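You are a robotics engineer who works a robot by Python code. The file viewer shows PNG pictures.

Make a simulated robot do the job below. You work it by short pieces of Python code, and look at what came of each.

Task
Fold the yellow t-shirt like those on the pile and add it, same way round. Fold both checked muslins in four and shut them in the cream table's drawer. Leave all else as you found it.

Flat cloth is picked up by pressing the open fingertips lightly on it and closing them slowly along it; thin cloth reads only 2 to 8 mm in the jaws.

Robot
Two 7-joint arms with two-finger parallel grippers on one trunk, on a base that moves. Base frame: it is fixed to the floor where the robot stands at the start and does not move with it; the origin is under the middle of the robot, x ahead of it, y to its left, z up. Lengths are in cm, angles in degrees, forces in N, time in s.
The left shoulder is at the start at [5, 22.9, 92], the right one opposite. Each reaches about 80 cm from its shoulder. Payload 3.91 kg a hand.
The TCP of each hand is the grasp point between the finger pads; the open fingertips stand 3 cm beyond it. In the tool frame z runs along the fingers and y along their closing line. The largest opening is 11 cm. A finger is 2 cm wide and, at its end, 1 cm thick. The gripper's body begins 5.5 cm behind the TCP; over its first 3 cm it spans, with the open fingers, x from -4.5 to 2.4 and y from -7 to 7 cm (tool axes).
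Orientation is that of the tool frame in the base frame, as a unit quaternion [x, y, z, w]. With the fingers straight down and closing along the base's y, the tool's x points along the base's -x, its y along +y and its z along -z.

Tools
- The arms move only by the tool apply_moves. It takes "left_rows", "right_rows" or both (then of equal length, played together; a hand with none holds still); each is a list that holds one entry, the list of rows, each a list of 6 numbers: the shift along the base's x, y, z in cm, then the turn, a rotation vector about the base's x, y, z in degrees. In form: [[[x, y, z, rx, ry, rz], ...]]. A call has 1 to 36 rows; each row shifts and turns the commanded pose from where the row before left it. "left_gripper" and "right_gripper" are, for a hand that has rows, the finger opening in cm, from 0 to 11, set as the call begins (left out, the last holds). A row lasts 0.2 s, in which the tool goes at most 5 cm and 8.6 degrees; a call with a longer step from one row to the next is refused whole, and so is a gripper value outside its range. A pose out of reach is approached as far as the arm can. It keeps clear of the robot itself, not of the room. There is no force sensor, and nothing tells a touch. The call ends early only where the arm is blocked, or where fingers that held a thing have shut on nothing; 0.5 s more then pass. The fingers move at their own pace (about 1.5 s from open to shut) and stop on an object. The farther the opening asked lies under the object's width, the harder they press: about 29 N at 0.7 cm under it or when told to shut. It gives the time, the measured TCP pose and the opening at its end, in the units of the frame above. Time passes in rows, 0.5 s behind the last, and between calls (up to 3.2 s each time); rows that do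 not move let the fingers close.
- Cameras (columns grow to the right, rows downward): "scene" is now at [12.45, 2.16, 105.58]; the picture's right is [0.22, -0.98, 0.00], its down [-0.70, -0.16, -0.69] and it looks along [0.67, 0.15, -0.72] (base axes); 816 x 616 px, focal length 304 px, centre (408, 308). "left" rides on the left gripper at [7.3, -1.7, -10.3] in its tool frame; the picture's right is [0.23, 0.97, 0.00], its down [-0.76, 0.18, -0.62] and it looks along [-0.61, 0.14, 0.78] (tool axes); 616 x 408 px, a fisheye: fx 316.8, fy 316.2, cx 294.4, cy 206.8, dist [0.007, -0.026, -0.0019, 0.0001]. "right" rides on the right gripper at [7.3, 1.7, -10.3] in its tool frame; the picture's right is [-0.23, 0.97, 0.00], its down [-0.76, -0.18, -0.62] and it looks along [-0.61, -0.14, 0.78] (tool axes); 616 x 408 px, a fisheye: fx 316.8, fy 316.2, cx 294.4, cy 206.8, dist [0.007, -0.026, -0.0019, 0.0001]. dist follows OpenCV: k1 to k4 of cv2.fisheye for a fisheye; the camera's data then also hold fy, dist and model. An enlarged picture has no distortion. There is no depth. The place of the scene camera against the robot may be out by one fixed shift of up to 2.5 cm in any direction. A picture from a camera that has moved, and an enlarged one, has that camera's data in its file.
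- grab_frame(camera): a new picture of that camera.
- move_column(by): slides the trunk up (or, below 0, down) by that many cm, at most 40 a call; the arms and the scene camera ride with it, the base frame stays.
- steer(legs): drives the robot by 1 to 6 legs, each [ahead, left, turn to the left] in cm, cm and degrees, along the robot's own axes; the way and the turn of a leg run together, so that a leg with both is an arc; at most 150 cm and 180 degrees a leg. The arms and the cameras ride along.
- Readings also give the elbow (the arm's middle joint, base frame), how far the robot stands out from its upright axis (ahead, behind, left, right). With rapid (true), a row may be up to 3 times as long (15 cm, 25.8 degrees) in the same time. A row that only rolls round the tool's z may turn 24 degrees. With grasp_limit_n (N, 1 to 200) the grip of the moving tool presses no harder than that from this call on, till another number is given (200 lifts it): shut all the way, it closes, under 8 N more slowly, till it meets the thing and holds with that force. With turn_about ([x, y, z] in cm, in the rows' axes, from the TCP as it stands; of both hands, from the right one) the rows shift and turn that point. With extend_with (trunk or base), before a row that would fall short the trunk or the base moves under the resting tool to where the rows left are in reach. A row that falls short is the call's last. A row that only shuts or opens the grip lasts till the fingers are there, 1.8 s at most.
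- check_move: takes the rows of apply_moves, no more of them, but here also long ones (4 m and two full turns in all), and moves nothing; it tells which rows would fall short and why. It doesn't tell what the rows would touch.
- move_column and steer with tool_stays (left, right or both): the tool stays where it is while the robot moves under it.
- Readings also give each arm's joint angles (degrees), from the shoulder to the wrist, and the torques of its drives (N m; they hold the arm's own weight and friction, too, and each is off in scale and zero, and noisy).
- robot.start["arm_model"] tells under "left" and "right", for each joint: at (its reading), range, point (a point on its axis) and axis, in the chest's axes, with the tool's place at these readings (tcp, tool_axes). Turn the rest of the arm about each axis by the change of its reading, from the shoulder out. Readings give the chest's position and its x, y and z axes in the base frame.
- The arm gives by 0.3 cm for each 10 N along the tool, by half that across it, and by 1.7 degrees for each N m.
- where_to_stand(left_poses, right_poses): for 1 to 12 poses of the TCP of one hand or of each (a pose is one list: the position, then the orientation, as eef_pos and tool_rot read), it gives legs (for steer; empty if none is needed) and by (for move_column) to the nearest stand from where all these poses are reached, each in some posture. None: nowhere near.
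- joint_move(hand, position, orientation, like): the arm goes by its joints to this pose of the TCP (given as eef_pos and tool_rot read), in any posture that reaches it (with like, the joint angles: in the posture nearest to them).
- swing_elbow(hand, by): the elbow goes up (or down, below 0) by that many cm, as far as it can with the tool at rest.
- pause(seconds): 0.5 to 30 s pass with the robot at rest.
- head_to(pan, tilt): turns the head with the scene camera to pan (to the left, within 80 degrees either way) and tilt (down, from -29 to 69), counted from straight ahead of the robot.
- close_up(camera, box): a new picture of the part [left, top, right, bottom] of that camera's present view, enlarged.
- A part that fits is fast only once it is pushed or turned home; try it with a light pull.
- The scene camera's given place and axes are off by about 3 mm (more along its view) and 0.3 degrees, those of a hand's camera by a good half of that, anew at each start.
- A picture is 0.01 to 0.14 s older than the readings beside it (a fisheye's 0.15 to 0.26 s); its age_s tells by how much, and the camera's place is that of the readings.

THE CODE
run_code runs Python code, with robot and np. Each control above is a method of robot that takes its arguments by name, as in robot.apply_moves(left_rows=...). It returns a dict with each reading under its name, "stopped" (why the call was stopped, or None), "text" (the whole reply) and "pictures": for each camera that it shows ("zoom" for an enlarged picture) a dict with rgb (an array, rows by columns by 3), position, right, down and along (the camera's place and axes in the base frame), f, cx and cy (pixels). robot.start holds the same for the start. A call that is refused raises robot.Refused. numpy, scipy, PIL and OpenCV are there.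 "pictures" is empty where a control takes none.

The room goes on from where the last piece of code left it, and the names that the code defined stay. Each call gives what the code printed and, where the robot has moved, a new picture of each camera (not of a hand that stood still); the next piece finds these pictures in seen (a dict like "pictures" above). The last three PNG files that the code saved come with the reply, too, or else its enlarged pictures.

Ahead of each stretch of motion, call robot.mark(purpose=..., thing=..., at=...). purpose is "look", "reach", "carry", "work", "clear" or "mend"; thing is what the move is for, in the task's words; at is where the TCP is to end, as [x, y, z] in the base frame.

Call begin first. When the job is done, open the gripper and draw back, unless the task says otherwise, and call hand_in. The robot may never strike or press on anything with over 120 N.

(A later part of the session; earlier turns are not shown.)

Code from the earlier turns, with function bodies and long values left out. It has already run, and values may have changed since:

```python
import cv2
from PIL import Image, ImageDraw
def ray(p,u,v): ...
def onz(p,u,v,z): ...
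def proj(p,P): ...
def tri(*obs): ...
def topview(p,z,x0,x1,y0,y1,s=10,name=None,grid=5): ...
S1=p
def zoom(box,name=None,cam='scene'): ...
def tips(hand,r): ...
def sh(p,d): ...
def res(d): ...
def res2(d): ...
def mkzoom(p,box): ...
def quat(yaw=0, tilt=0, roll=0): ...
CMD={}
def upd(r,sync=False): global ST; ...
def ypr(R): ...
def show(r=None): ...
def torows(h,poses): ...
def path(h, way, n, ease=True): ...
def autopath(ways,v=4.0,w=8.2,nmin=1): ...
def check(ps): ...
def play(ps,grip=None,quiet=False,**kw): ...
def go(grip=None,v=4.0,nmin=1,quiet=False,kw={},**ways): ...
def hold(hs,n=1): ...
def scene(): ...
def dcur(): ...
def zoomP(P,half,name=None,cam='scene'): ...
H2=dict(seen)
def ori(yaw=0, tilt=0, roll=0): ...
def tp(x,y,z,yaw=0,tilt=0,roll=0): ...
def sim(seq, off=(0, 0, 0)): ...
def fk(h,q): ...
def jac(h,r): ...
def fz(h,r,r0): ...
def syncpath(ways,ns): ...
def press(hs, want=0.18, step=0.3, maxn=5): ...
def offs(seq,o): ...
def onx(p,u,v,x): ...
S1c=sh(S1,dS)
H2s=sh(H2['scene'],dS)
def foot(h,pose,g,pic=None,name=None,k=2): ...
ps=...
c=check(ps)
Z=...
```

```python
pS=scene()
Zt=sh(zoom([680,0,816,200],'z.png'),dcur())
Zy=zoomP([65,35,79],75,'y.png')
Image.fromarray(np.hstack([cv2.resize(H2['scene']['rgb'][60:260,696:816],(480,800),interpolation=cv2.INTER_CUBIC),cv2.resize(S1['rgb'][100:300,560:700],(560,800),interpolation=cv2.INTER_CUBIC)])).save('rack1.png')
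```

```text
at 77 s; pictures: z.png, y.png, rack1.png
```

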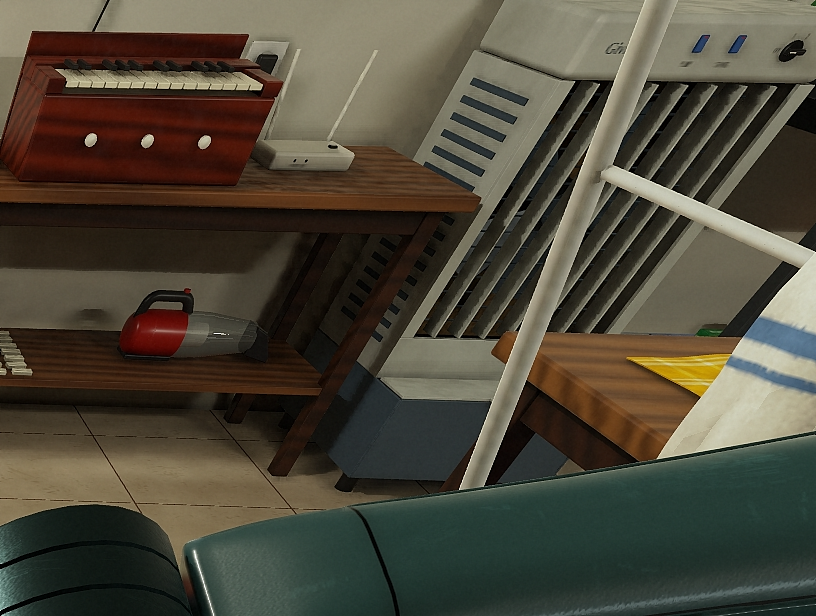

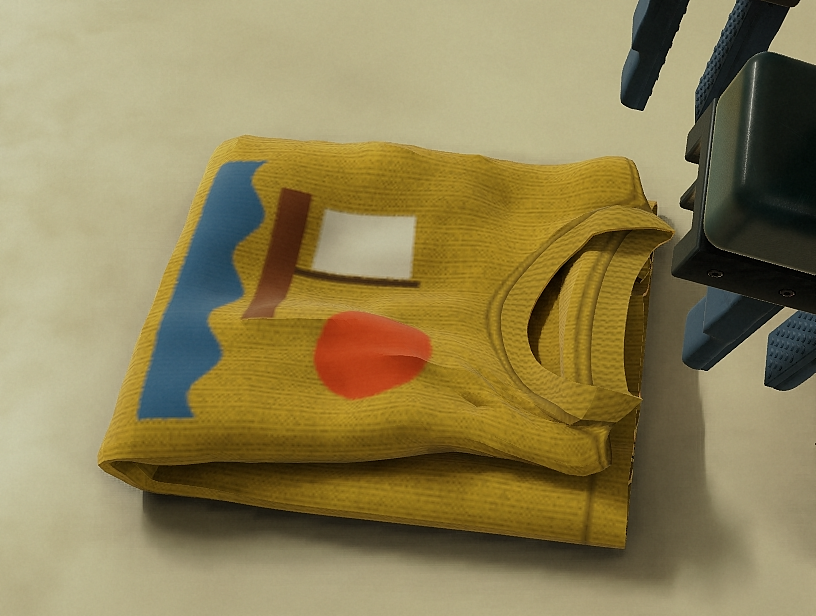

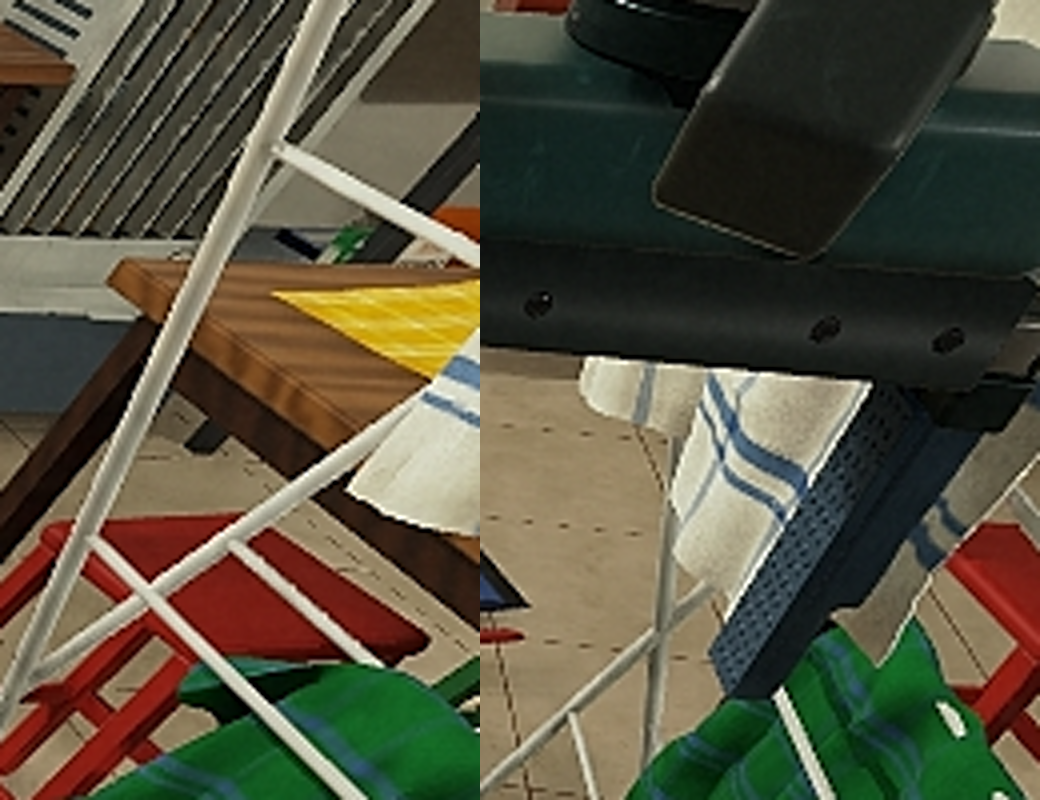

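```python
X,e=tri((H2s,782.8,183),(pS,767,149));print(X,e,proj(S1c,X))
print('rail',tri((H2s,696+275/4,60+150/4),(Zt,605,174)))
for z in (X[2],X[2]-2):
    print(z,[onz(S1c,*uv,z) for uv in [(586,200),(600,207),(608,238),(619,249),(660,266)]],[onz(H2s,*uv,z) for uv in [(797,190),(815,193)]])
for uv in [(100,465),(240,136),(625,548),(655,205),(625,340),(641,398),(674,232),(530,340)]:
    print(uv,[onz(Zy,*uv,z) for z in (78.2,79.5,80.3)])
lp=robot.grab_frame(camera='left')['pictures']['left'];rp=robot.grab_frame(camera='right')['pictures']['right']
print('collar far',tri((Zy,674,232),(lp,324,139)),'hem far',tri((Zy,657,203),(lp,328,82)),'hem near',tri((Zy,625,548),(rp,287,24)),'sail',tri((Zy,413,277),(lp,177,131)), 'fold far',tri((Zy,240,136),(lp,93,28)))
```

```text
[ 79.53 -20.68 100.69] [0.12, 0.12] [586.39 197.03]
rail (array([108.39, -31.55, 104.89]), [0.02, 0.02])
100.68758403658425 [array([ 78.14, -20.38, 100.69]), array([ 75.68, -22.56, 100.69]), array([ 64.4 , -21.68, 100.69]), array([ 61.34, -22.72, 100.69]), array([ 57.92, -27.78, 100.69])] [array([ 77.2 , -21.29, 100.69]), array([ 76.45, -23.67, 100.69])]
98.68758403658425 [array([ 82.57, -21.9 ,  98.69]), array([ 79.94, -24.23,  98.69]), array([ 67.89, -23.29,  98.69]), array([ 64.62, -24.4 ,  98.69]), array([ 60.97, -29.81,  98.69])] [array([ 80.91, -25.7 ,  98.69]), array([ 80.11, -28.24,  98.69])]
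(100, 465) [array([56.87, 46.38, 78.2 ]), array([56.11, 45.76, 79.5 ]), array([55.64, 45.38, 80.3 ])]
(240, 136) [array([75.9 , 45.23, 78.2 ]), array([74.55, 44.64, 79.5 ]), array([73.73, 44.28, 80.3 ])]
(625, 548) [array([54.75, 25.42, 78.2 ]), array([54.05, 25.44, 79.5 ]), array([53.62, 25.45, 80.3 ])]
(655, 205) [array([72.76, 24.78, 78.2 ]), array([71.51, 24.82, 79.5 ]), array([70.74, 24.85, 80.3 ])]
(625, 340) [array([64.69, 25.84, 78.2 ]), array([63.69, 25.85, 79.5 ]), array([63.08, 25.86, 80.3 ])]
(641, 398) [array([61.72, 25.05, 78.2 ]), array([60.81, 25.09, 79.5 ]), array([60.25, 25.11, 80.3 ])]
(674, 232) [array([71.12, 23.86, 78.2 ]), array([69.92, 23.93, 79.5 ]), array([69.18, 23.98, 80.3 ])]
(530, 340) [array([64.39, 29.9 , 78.2 ]), array([63.4 , 29.79, 79.5 ]), array([62.79, 29.72, 80.3 ])]
collar far (array([69.09, 23.71, 80.37]), [0.27, 0.27]) hem far (array([72.41, 24.55, 78.68]), [0.16, 0.16]) hem near (array([54.9 , 25.5 , 78.28]), [0.19, 0.19]) sail (array([65.96, 34.81, 79.91]), [0.25, 0.25]) fold far (array([73.5 , 44.06, 80.27]), [0.24, 0.24])
at 77 s; pictures: none, as the robot has not moved
```

```python
fin=[{'left':tp(64.7,41,90,180,18,-12),'right':tp(64.4,29,90,0,3,10)},{'left':tp(84,12.5,90,180,18,-20),'right':tp(83.7,1.5,90,0,3,15)},{'left':tp(84,12.5,82.5,180,18,-25),'right':tp(83.7,0.8,82.5,0,3,15)}]
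hov={'left':[tp(69,34,87,180,8,2),tp(64.9,42.5,84.5,180,18,-10),tp(64.7,43.2,82,180,18,-10)],'right':[tp(59,22.5,86.5,0,12,14),tp(63.8,26.4,84.5,0,3,4),tp(64.4,26.9,82,0,3,4)]}
print(sim([{h:hov[h][i] for h in hov} for i in range(3)]+fin))
ps=syncpath(hov,[3,4,2]);c=check(ps);print(c)
if 'every row' in c:
    robot.mark(purpose="reach", thing="yellow t-shirt", at=[64.4,26.7,85])
    r=play(ps,grip={'left':4.6,'right':4.3})
    a=foot('left',tp(64.7,43.2,78.5,180,18,-10),4.6).crop((300,60,900,560));b=foot('right',tp(64.4,26.9,78.4,0,3,4),4.3).crop((300,60,900,560))
    Image.fromarray(np.hstack([np.array(a),np.array(b)])).save('f.png')
```

```text
every row is in reach
every row is in reach
t 79.5 stopped None base [19.46, 25.58, 0.3] chest [19.31, 25.74, 107.14] out [51.0, 30.0, 53.0, 34.0]
left [63.73 43.71 84.8 ] err [-0.04  0.01 -0.01] rot err [ 0.02  0.2  -0.09] gap 4.62 elbow [44.1, 72.1, 111.42] 
   q [104.5, 52.2, -116.3, 119.9, -103.8, 57.2, 73.0] tq [10.76, -0.76, 6.12, -0.02, -0.29, -0.23, 0.08]
right [64.25 26.73 85.05] err [0.01 0.04 0.06] rot err [ 0.24  0.02 -0.  ] gap 4.25 elbow [54.69, -2.38, 111.71] 
   q [99.8, 13.5, -107.7, 92.7, -83.0, 69.6, -102.5] tq [13.61, 1.27, 4.9, 0.64, -0.25, -0.38, 0.12]
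at 79 s; pictures: scene, right, left, f.png
```

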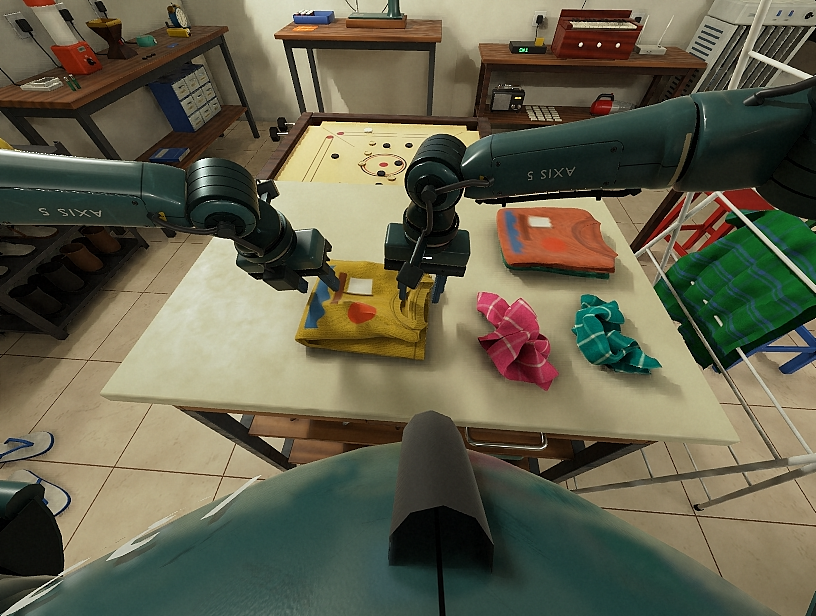

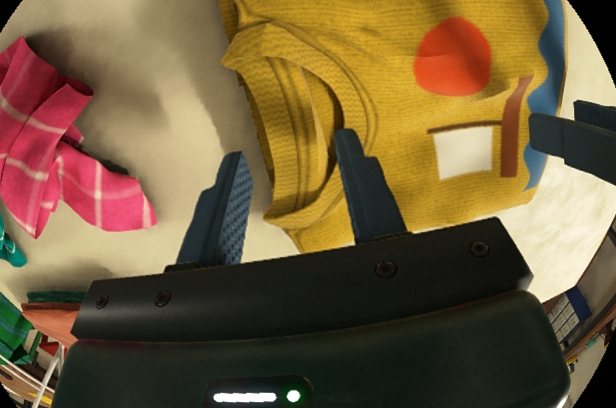

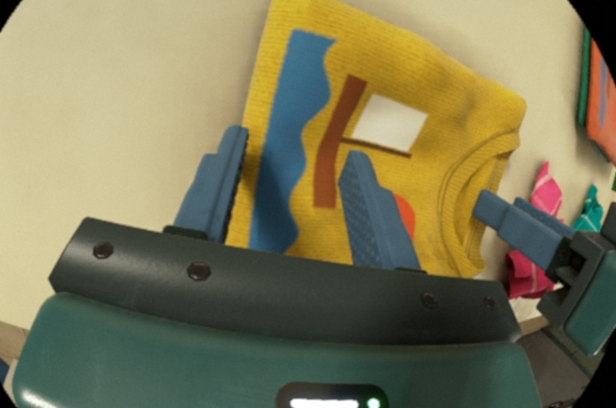

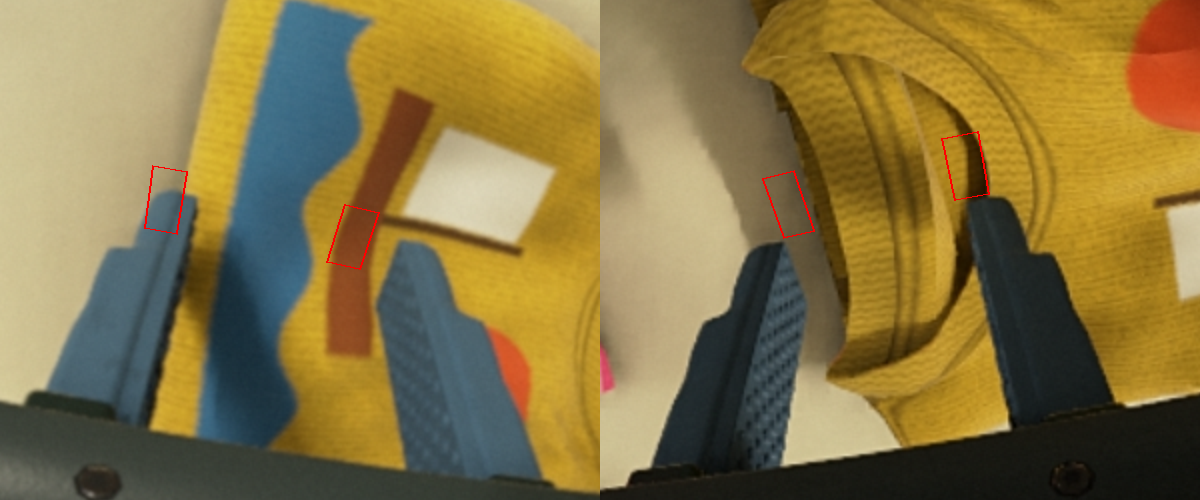

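```python
r=go(right=[tp(64.4,27.25,78.5,0,3,4)],v=1.5,quiet=True)
press(['right'],step=0.25)
robot.mark(purpose="work", thing="yellow t-shirt", at=[64.3,27,81.2])
P,R=CMD['right']
r=play({'right':[(P-[0,0,0.02*i],R) for i in range(1,7)]},grip={'right':0},grasp_limit_n=7)
a=zoom([170,20,420,270],'zr.png','right')
Zy=zoomP([65,35,79],80,'y.png')
```

```text
press {'right': (np.float64(81.49), np.float64(0.17))}
t 84.6 stopped None base [19.46, 25.59, 0.3] chest [19.27, 25.74, 107.15] out [51.0, 30.0, 53.0, 34.0]
left [63.7  43.71 84.83] err [-0.07  0.01  0.02] rot err [ 0.02  0.2  -0.09] gap 4.62 elbow [44.1, 72.09, 111.4] 
   q [104.5, 52.1, -116.2, 119.8, -103.8, 57.2, 73.0] tq [11.12, -0.92, 6.13, -0.24, -0.3, -0.25, 0.05]
right [64.26 27.2  81.7 ] err [0.02 0.16 0.33] rot err [ 0.35 -0.22  0.22] gap 0.48 elbow [55.01, -1.71, 109.81] 
   q [96.2, 12.1, -109.5, 91.2, -86.3, 66.8, -101.9] tq [11.17, 1.0, 2.8, 0.9, -0.14, 0.18, 0.05]
at 85 s; pictures: scene, right, zr.png, y.png
```

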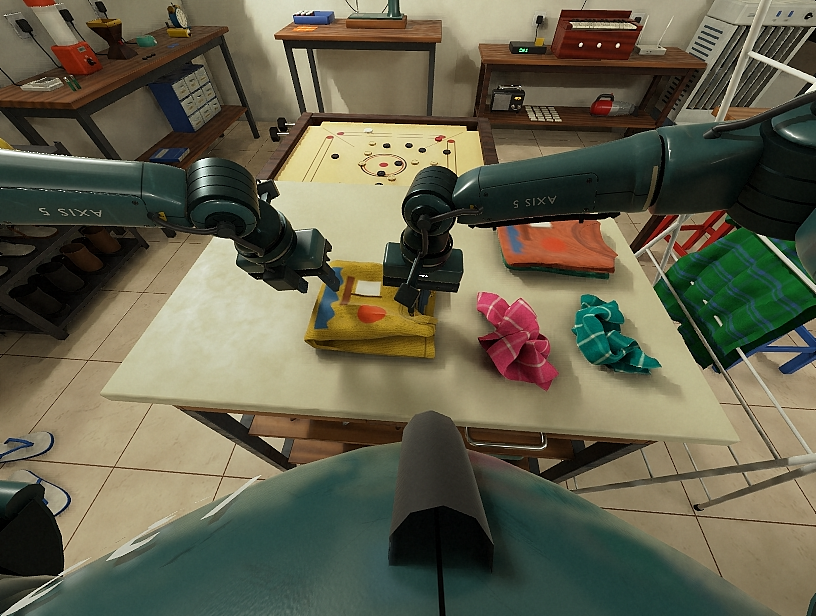

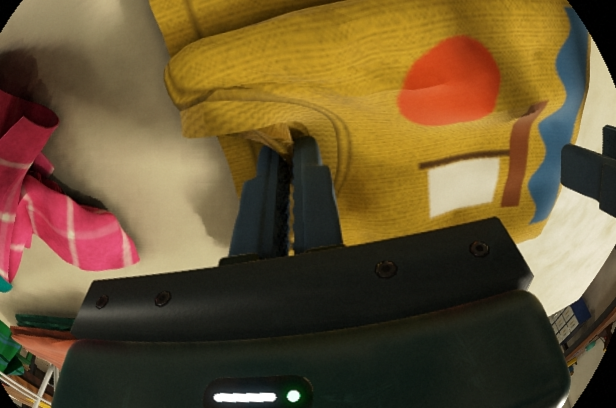

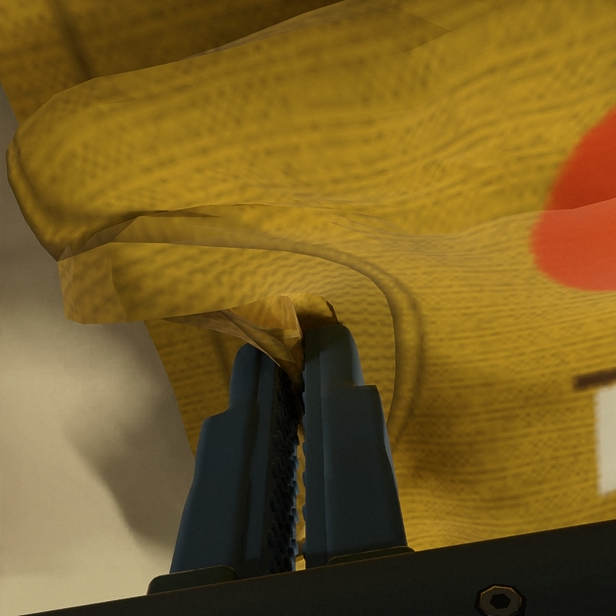

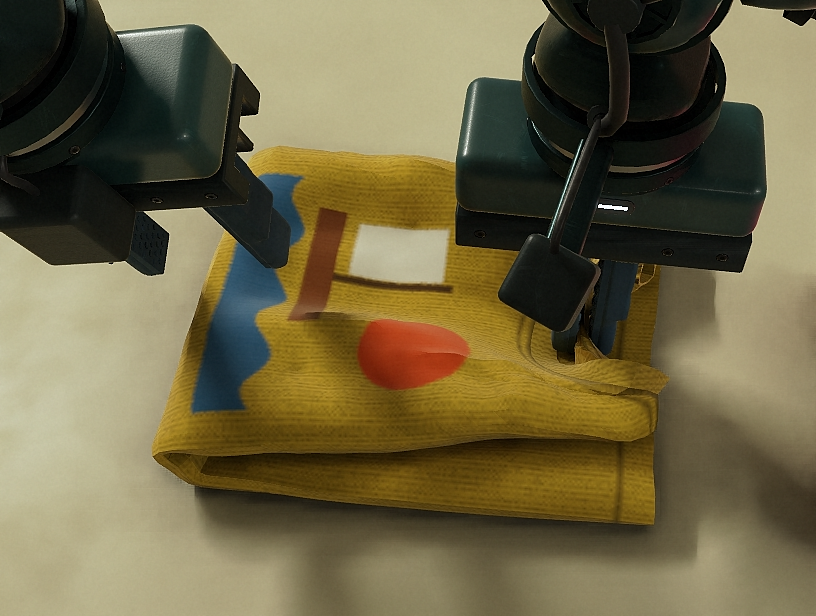

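```python
rp=robot.grab_frame(camera='right')['pictures']['right']
for uv in [(146,322),(170,385),(192,455),(214,340),(228,380)]: print(uv,onz(a,*uv,78.4))
print(onz(Zy,655,523,78.3),onz(Zy,658,300,78.3),onz(Zy,152,453,79.5),onz(Zy,255,150,80))
```

```text
(146, 322) [62.59 24.17 78.4 ]
(170, 385) [64.31 24.08 78.4 ]
(192, 455) [66.52 23.86 78.4 ]
(214, 340) [63.43 25.48 78.4 ]
(228, 380) [64.56 25.46 78.4 ]
[55.21 23.78 78.3 ] [66.9  23.88 78.3 ] [56.23 44.41 79.5 ] [73.67 44.13 80.  ]
at 85 s; pictures: none, as the robot has not moved
```

```python
robot.mark(purpose="mend", thing="yellow t-shirt", at=[64.3,27.5,81.4])
ps=syncpath({'right':[tp(64.4,27.1,79.5,0,3,9),tp(64.4,26.9,79.6,0,3,12),tp(64.4,26.9,78.75,0,3,12)]},[1,2,2])
r=play(ps,grip={'right':3.2},quiet=True,grasp_limit_n=30)
press(['right'],step=0.25)
a=zoom([170,20,420,270],'zr.png','right')
Zy=zoomP([65,35,79],80,'y.png')
```

```text
press {'right': (np.float64(81.68), np.float64(0.15))}
at 86 s; pictures: scene, right, zr.png, y.png
```

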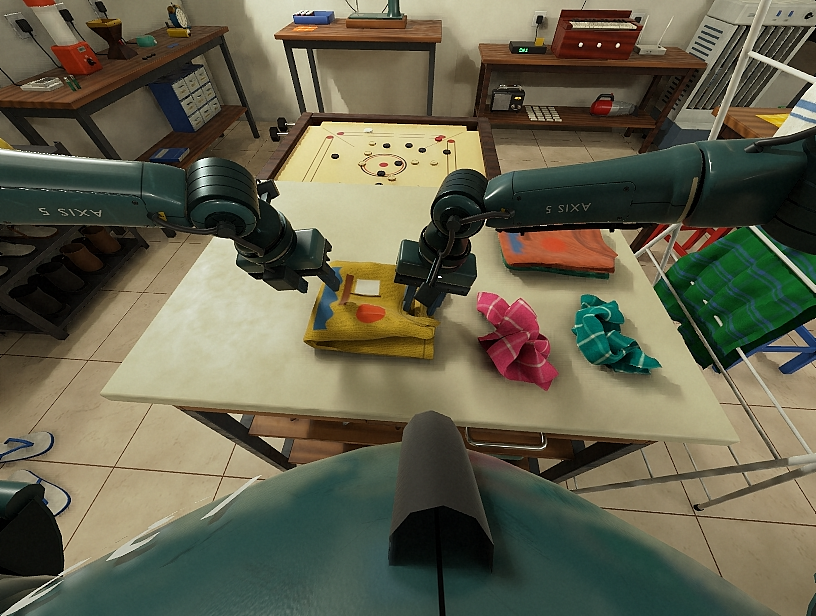

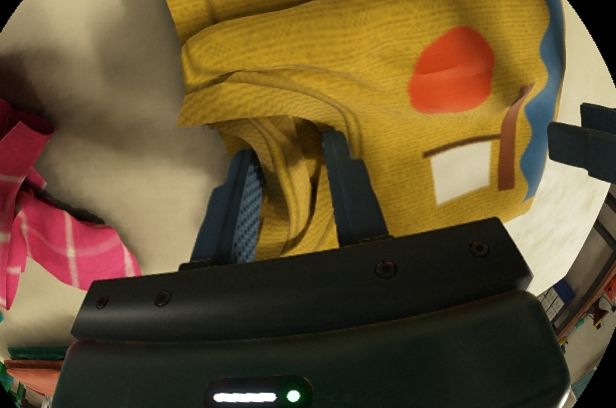

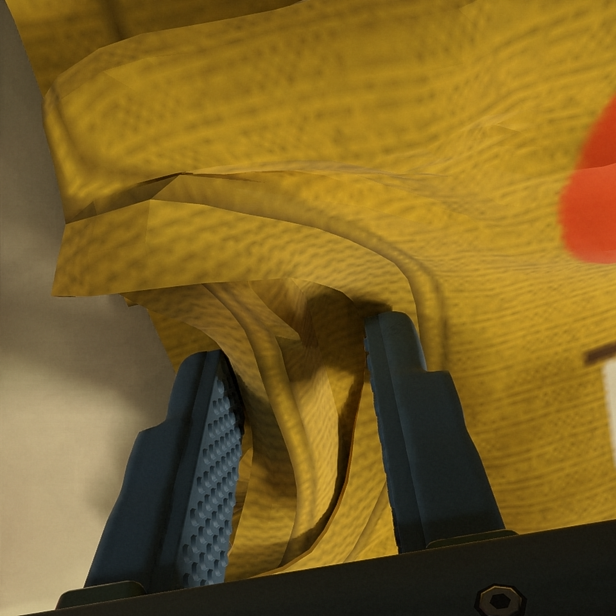

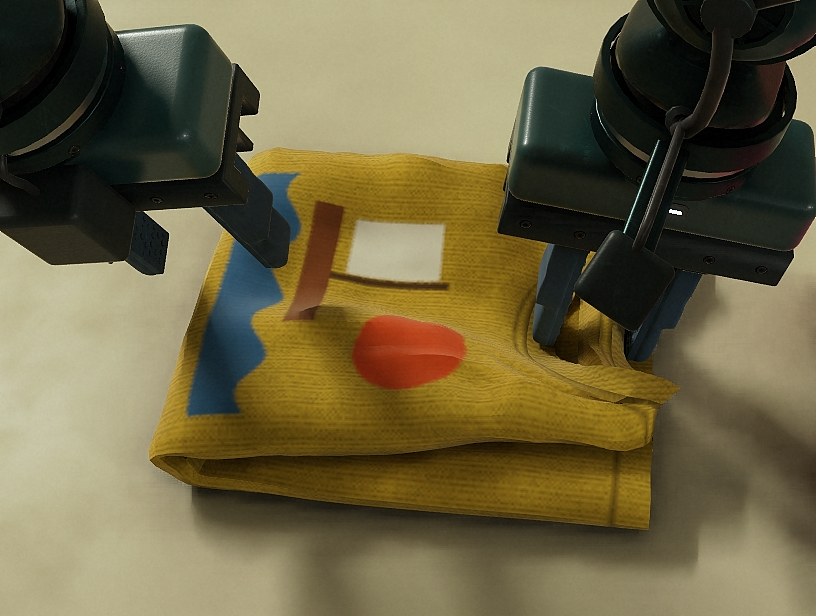

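```python
P,R=CMD['right']
r=play({'right':[(P+np.array([0,1.2,-0.28])*min(1,i/4),R) for i in range(1,7)]},grip={'right':0},grasp_limit_n=7)
a=zoom([170,20,420,270],'zr.png','right')
Zy=zoomP([65,35,79],80,'y.png')
```

```text
t 88.0 stopped None base [19.46, 25.59, 0.3] chest [19.29, 25.73, 107.14] out [51.0, 30.0, 53.0, 36.0]
left [63.7  43.7  84.82] err [-0.07  0.    0.01] rot err [ 0.02  0.2  -0.09] gap 4.62 elbow [44.18, 72.11, 111.4] 
   q [104.5, 52.1, -116.2, 119.8, -103.8, 57.2, 73.0] tq [11.51, -0.78, 6.49, -0.07, -0.31, -0.27, 0.09]
right [64.29 27.52 81.68] err [0.05 0.04 0.28] rot err [ 0.05 -0.02  0.2 ] gap 0.88 elbow [54.7, -4.02, 108.6] 
   q [94.0, 16.5, -107.4, 93.8, -87.2, 61.1, -103.4] tq [12.54, 0.5, 3.73, 0.68, -0.18, -0.22, 0.01]
at 89 s; pictures: scene, right, zr.png, y.png
```

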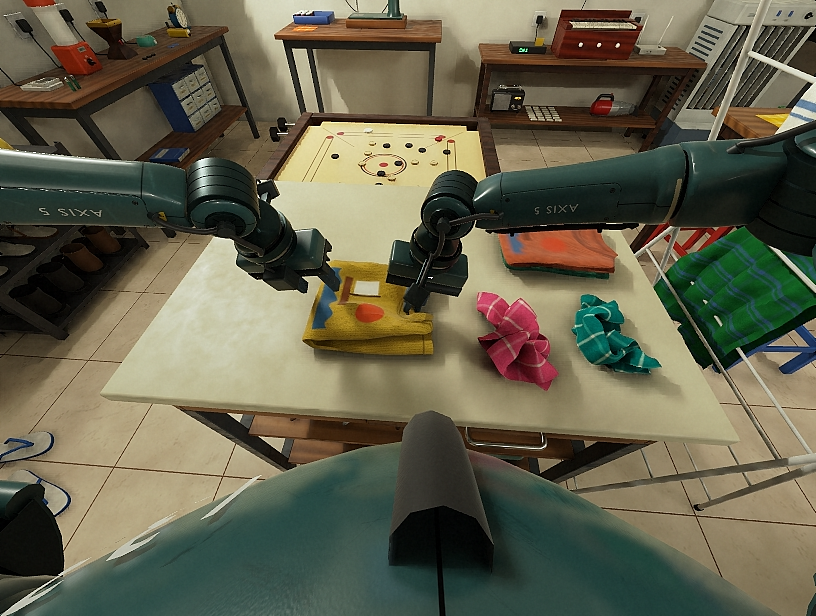

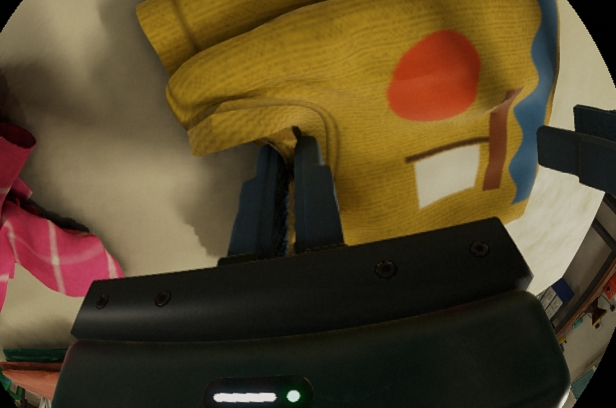

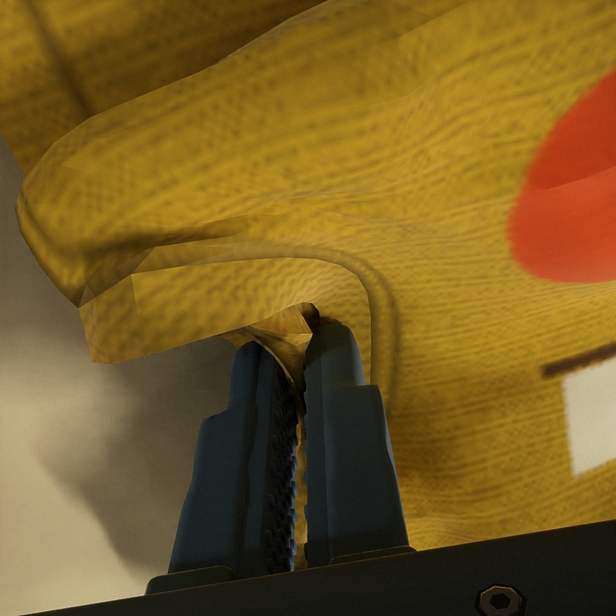

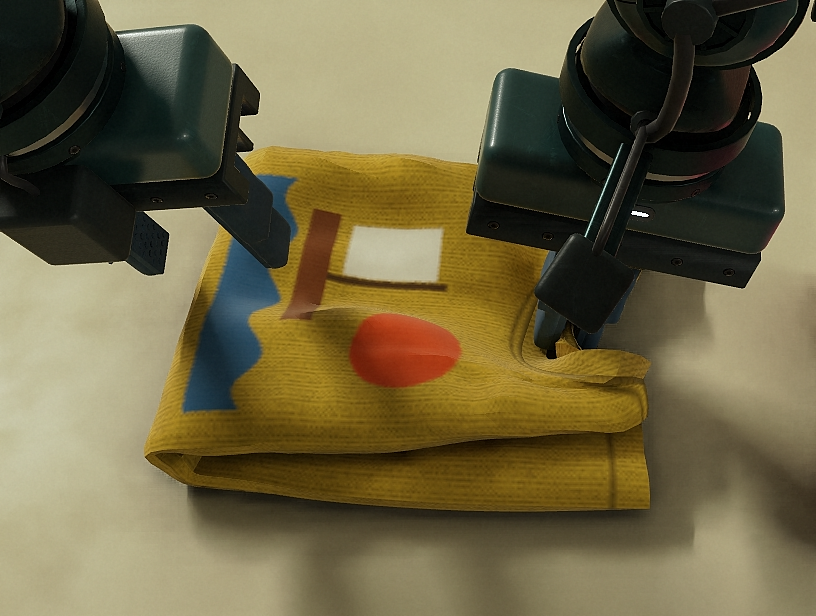

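```python
lp=robot.grab_frame(camera='left')['pictures']['left']
I=foot('left',tp(64.7,42.2,78.5,180,18,-10),4.6,lp);I.save('f.png')
print([onz(Zy,*uv,79.3) for uv in [(146,455),(185,325),(215,230)]])
```

```text
[array([56.24, 44.71, 79.3 ]), array([63.05, 44.94, 79.3 ]), array([68.83, 45.06, 79.3 ])]
at 89 s; pictures: f.png
```

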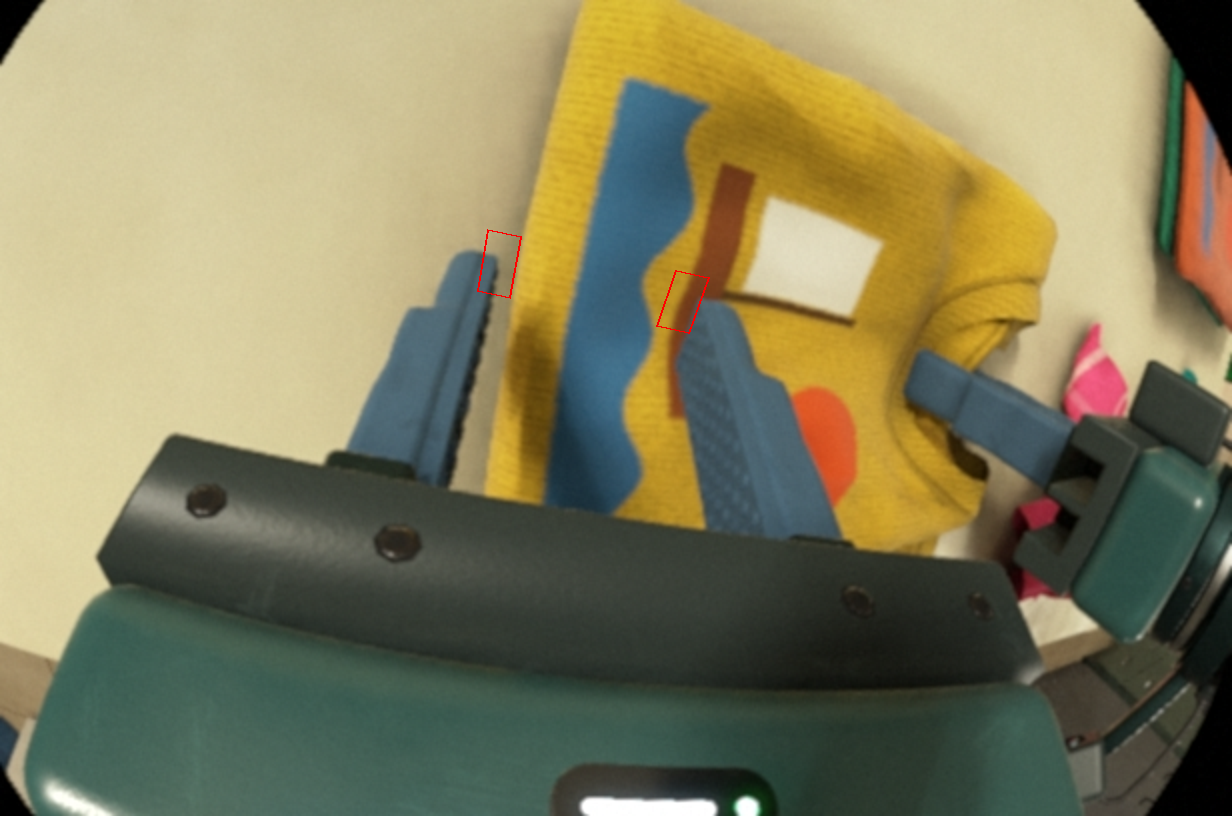

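```python
robot.mark(purpose="reach", thing="yellow t-shirt", at=[63.7,43,81.5])
r=go(left=[tp(64.5,42.5,80.6,180,18,-14),tp(64.5,42.45,78.8,180,18,-14)],v=1.5,quiet=True)
press(['left'],step=0.3)
robot.mark(purpose="work", thing="yellow t-shirt", at=[63.7,42,81.3])
P,R=CMD['left'];P2,R2=CMD['right']
r=play({'left':[(P+np.array([0,-1.0,-0.2])*min(1,i/5),R) for i in range(1,8)],'right':[(P2+np.array([0,0.8,0.8])*min(1,i/5),R2) for i in range(1,8)]},grip={'left':0},grasp_limit_n=7)
a=zoom([170,20,420,270],'zl.png','left')
Zy=zoomP([65,35,80],90,'y.png')
```

```text
press {'left': (np.float64(81.57), np.float64(-0.01))}
press {'left': (np.float64(81.27), np.float64(0.24))}
t 92.2 stopped None base [19.46, 25.58, 0.3] chest [19.28, 25.71, 107.14] out [50.0, 30.0, 53.0, 36.0]
left [63.47 42.12 81.22] err [-0.1  -0.02  0.15] rot err [ 0.3  -0.11 -0.18] gap 2.41 elbow [45.01, 71.59, 109.21] 
   q [98.0, 50.9, -116.3, 118.8, -110.2, 51.4, 76.8] tq [9.55, -0.57, 5.15, -0.08, -0.38, -0.36, 0.06]
right [64.26 28.33 82.3 ] err [0.02 0.05 0.1 ] rot err [ 0.29 -0.08 -0.26] gap 0.51 elbow [54.81, -3.41, 108.92] 
   q [94.3, 15.4, -106.8, 93.2, -86.9, 61.5, -102.3] tq [13.43, 0.31, 5.06, 1.22, -0.15, -0.54, 0.13]
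at 94 s; pictures: scene, right, left, zl.png, y.png
```

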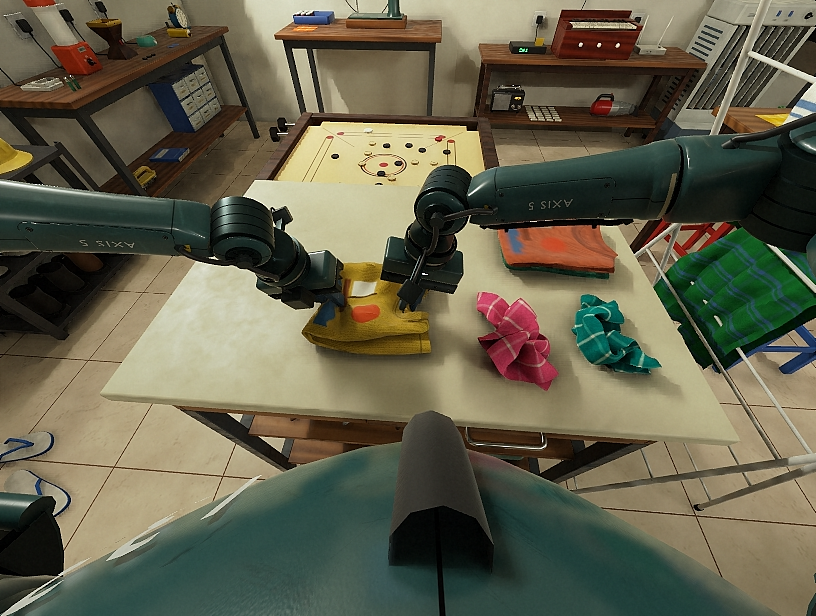

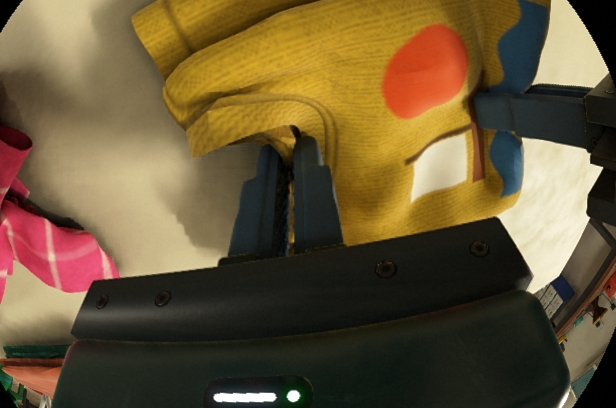

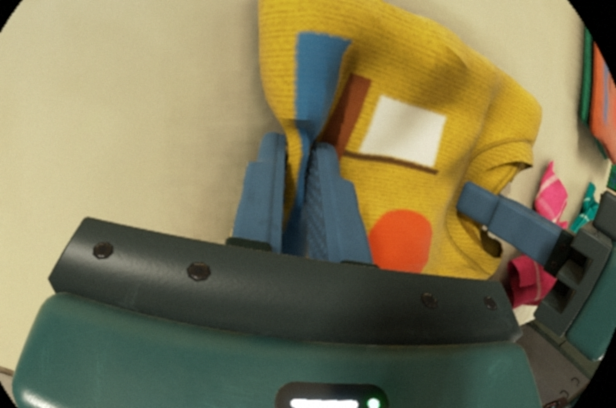

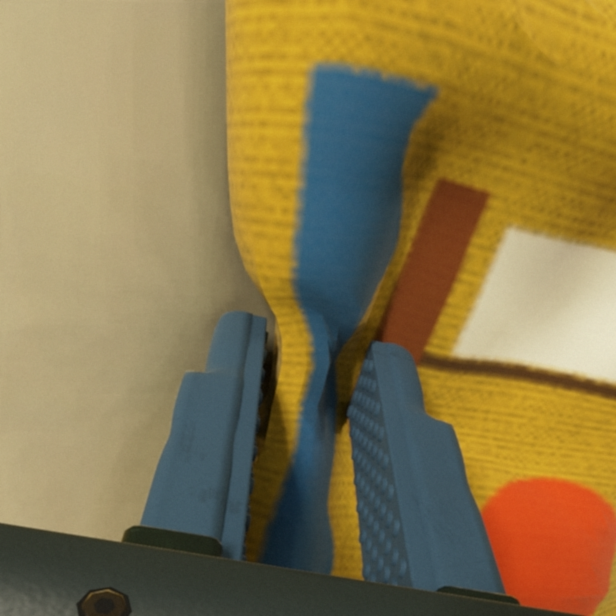

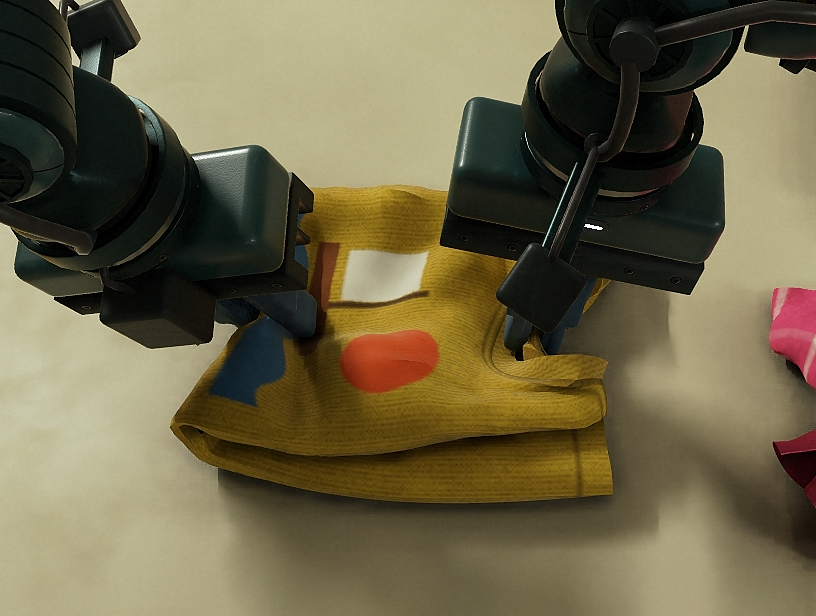

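```python
robot.mark(purpose="carry", thing="yellow t-shirt", at=[64.5,35,90])
ps=syncpath({'left':[tp(64.8,41.1,81.5,180,18,-15),tp(66,40.7,87,180,18,-16)],'right':[tp(64.7,29.2,82.0,0,3,13),tp(65.9,29.6,87.4,0,3,14)]},[3,4])
c=check(ps);print(c)
r=play(ps,grasp_limit_n=10)
Zy=zoomP([66,35,84],100,'y.png')
```

```text
every row is in reach
t 95.9 stopped None base [19.46, 25.58, 0.3] chest [19.32, 25.74, 107.12] out [52.0, 30.0, 53.0, 36.0]
left [65.   41.48 89.76] err [-0.07 -0.01  0.02] rot err [ 0.16 -0.    0.05] gap 0.82 elbow [44.09, 71.9, 112.52] 
   q [106.9, 51.8, -110.1, 117.8, -94.8, 57.8, 70.0] tq [11.96, -1.73, 6.67, -0.67, -0.28, -0.39, 0.03]
right [65.76 28.95 90.43] err [0.02 0.07 0.12] rot err [-0.09  0.14 -0.19] gap 0.48 elbow [54.3, -3.5, 112.59] 
   q [101.0, 15.7, -100.9, 90.5, -78.1, 68.0, -106.5] tq [14.63, 0.86, 5.43, 0.55, -0.2, -0.52, 0.18]
at 97 s; pictures: scene, right, left, y.png
```

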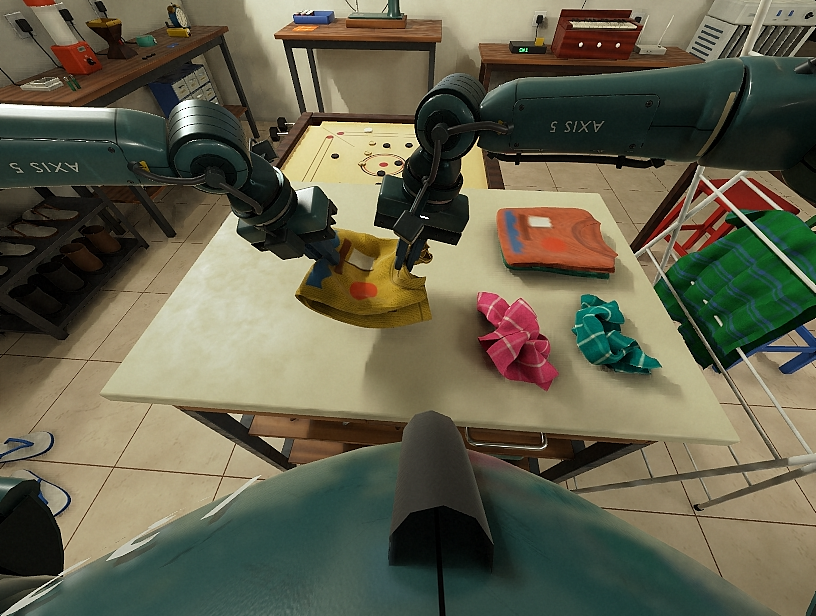

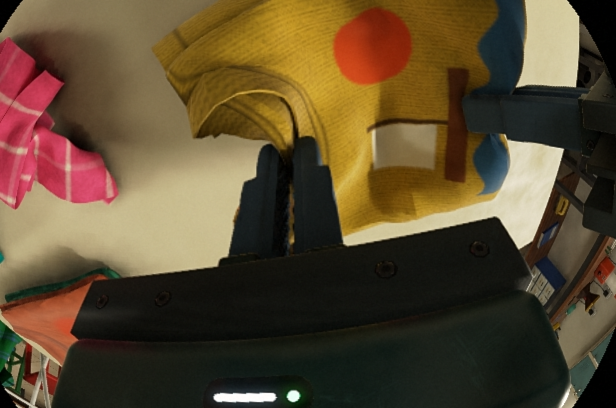

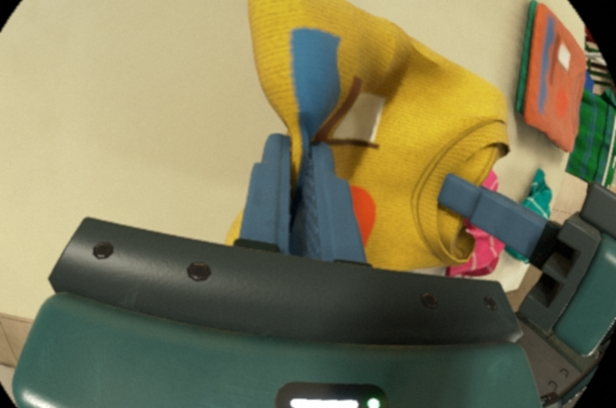

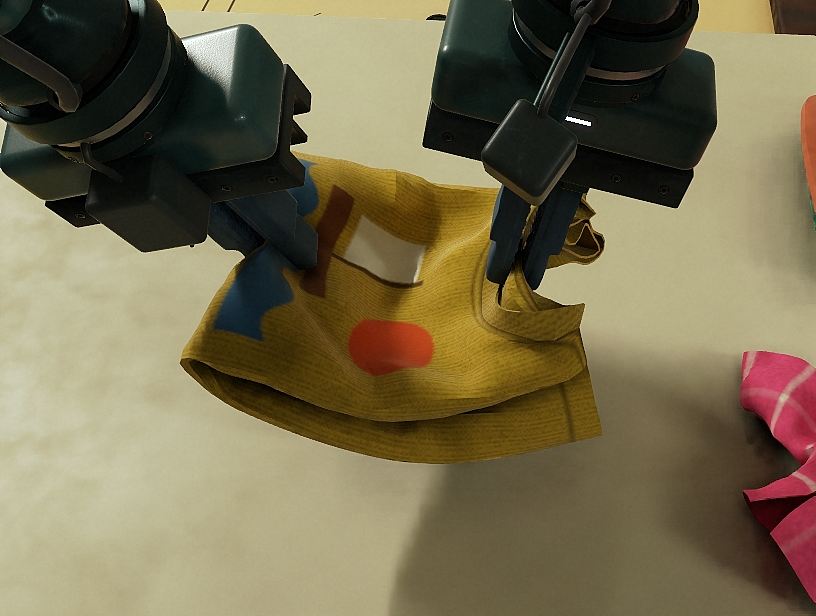

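```python
def place(z=0): return [{'left':tp(83.9,6.5,89,180,18,-16),'right':tp(83.9,-4.6,89.4,0,3,14)},{'left':tp(83.9,6.95,82.3,180,18,-22),'right':tp(83.9,-5.6,82.6,0,3,17)},{'left':tp(83.9,10,84,180,18,-25),'right':tp(83.9,-7.3,84,0,3,12)}]
for dy in (0,-3,-4.5,-6):
    print(dy,sim(offs(place(),(0,dy,0)))[:230])
```

```text
0 left hand would fall short: row 1, 2 (row 1: joint 2 at its end (1 is at the shoulder); short by 3.8 cm and 0.0 degrees; no clear posture reaches the last pose from here; it does with the base 0.0 cm ahead and -10.0 to the left; w
-3 left hand would fall short: row 1, 2 (row 1: joint 2 at its end (1 is at the shoulder); short by 1.8 cm and 0.0 degrees; the last pose is in reach with the trunk moved by -10.0 cm; with extend_with the robot looks for a place from
-4.5 left hand would fall short: row 1 (row 1: joint 2 at its end (1 is at the shoulder); short by 0.8 cm and 0.0 degrees; another posture of the arm reaches the last pose; with extend_with the robot looks for a place from which the ro
-6 every row is in reach
at 101 s; pictures: scene
```

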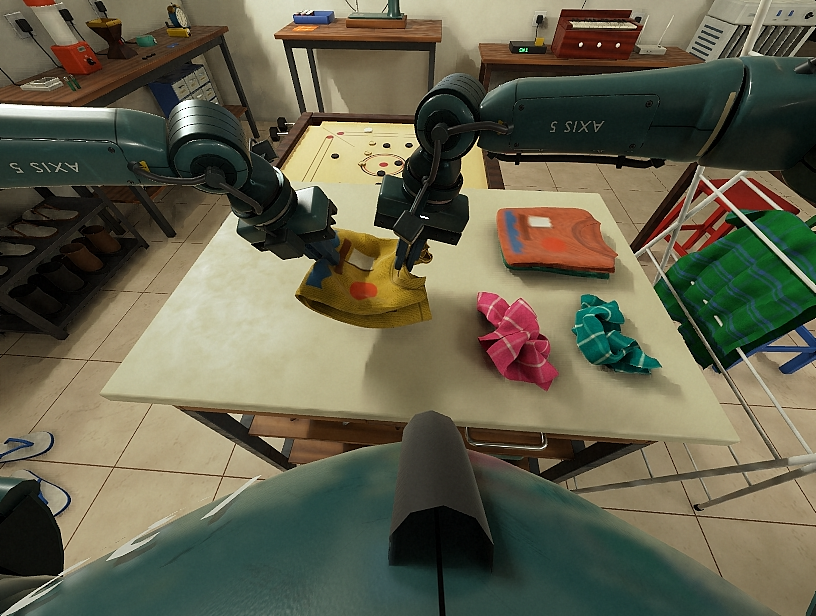

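```python
robot.mark(purpose="carry", thing="yellow t-shirt", at=[83.5,0.7,85])
ps=autopath({'left':[tp(77,32,90,180,18,-17),tp(83.9,12.7,90,180,18,-19)],'right':[tp(76.9,20.9,90.4,0,3,14),tp(83.9,1.6,90.4,0,3,14)]},v=3.2)
c=check(ps);print(c)
if 'every row' in c:
    r=play(ps)
    Zy=zoomP([84,4,84],80,'y.png')
```

```text
every row is in reach
t 104.1 stopped None base [19.46, 25.59, 0.3] chest [19.32, 25.76, 107.15] out [70.0, 30.0, 30.0, 40.0]
left [82.93 13.61 92.67] err [-0.04 -0.02 -0.03] rot err [ 0.16  0.13 -0.21] gap 0.82 elbow [53.2, 37.71, 109.3] 
   q [94.7, -17.2, -97.7, 24.6, -78.1, 64.6, 43.7] tq [16.98, 0.42, 3.25, -1.08, 0.01, -0.48, 0.01]
right [83.71  0.93 93.33] err [-0.03  0.05  0.02] rot err [ 0.14  0.02 -0.2 ] gap 0.48 elbow [53.1, -8.73, 110.01] 
   q [96.0, 25.8, -94.6, 39.0, -72.1, 86.7, -166.1] tq [17.27, -0.24, 2.81, 0.77, 0.03, -0.38, 0.13]
at 105 s; pictures: scene, right, left, y.png
```

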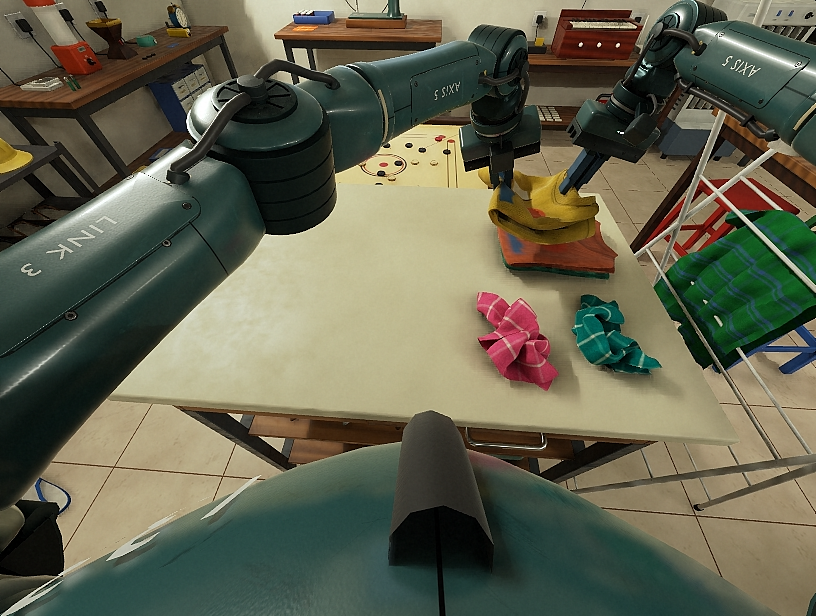

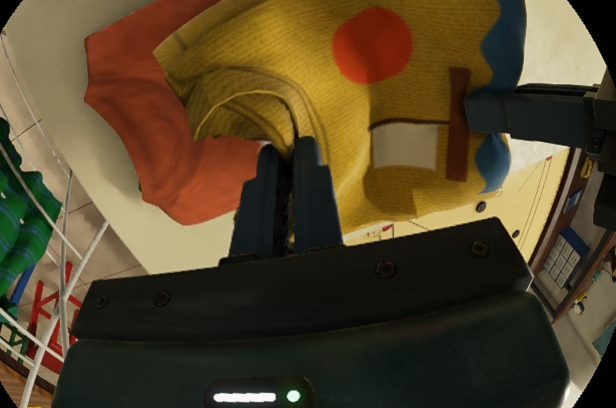

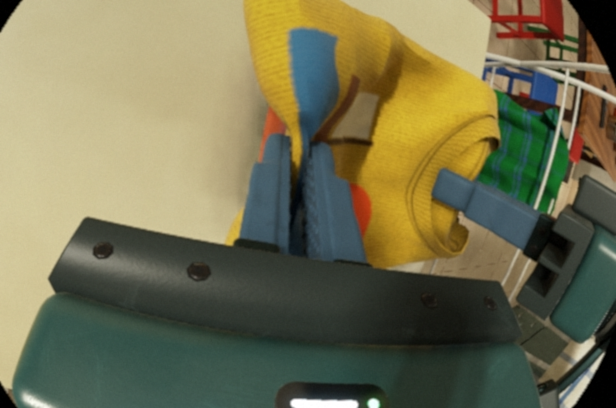

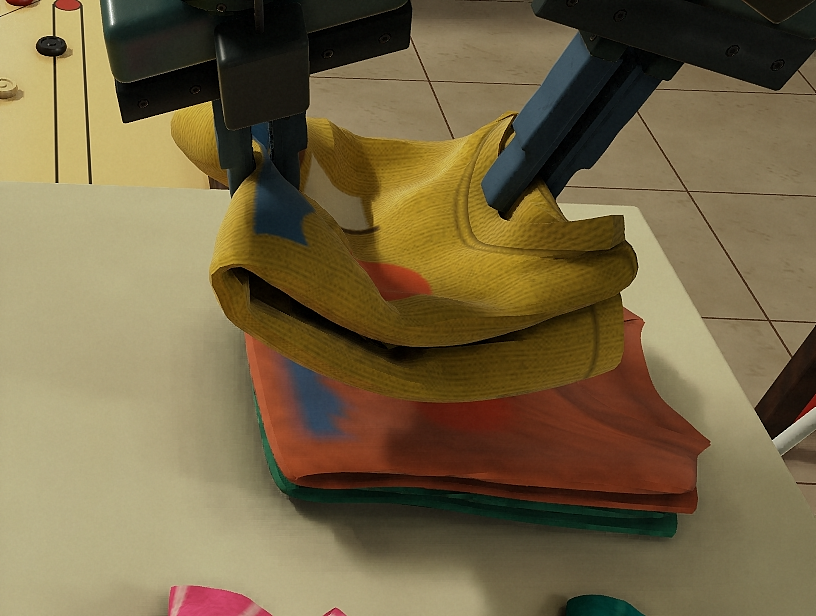

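```python
r=upd(robot.steer(legs=[[0,-5.8,0]]),True);show()
ps=syncpath({'left':[tp(83.9,6.6,85.5,180,18,-20)],'right':[tp(83.9,-5.0,85.9,0,3,14)]},[3])
c=check(ps);print(c)
if 'every row' in c:
    r=play(ps)
    Zy=zoomP([84,1,83],80,'y.png')
```

```text
t 106.3 stopped None base [19.62, 20.09, 0.1] chest [19.35, 20.02, 107.16] out [70.0, 30.0, 30.0, 40.0]
left [82.97  7.88 92.65] err [0. 0. 0.] rot err [0. 0. 0.] gap 0.82 elbow [53.31, 32.11, 109.31] 
   q [94.7, -17.1, -97.7, 24.7, -78.1, 64.6, 43.8] tq [17.36, 0.89, 3.02, -0.98, -0.03, -0.46, 0.04]
right [83.73 -4.8  93.31] err [0. 0. 0.] rot err [0. 0. 0.] gap 0.48 elbow [53.09, -14.4, 110.0] 
   q [96.0, 25.7, -94.6, 39.1, -72.1, 86.7, -166.0] tq [17.73, -0.31, 3.33, 0.54, 0.18, -0.32, 0.08]
every row is in reach
t 108.2 stopped None base [19.61, 20.07, 0.1] chest [19.34, 20.02, 107.16] out [70.0, 30.0, 30.0, 41.0]
left [82.97  7.61 88.22] err [-0.    0.03  0.04] rot err [-0.06 -0.12 -0.01] gap 0.78 elbow [53.51, 32.41, 106.91] 
   q [90.1, -16.4, -99.0, 26.0, -79.5, 59.4, 44.3] tq [16.96, -0.29, 3.63, -0.57, 0.14, -0.39, 0.02]
right [83.69 -5.74 88.85] err [-0.05 -0.02  0.04] rot err [ 0.14  0.04 -0.32] gap 0.48 elbow [53.0, -15.11, 107.8] 
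   q [91.7, 27.1, -94.8, 39.8, -72.9, 82.5, -167.5] tq [16.9, -0.01, 3.49, 0.66, 0.07, -0.2, 0.05]
at 108 s; pictures: scene, right, left, y.png
```

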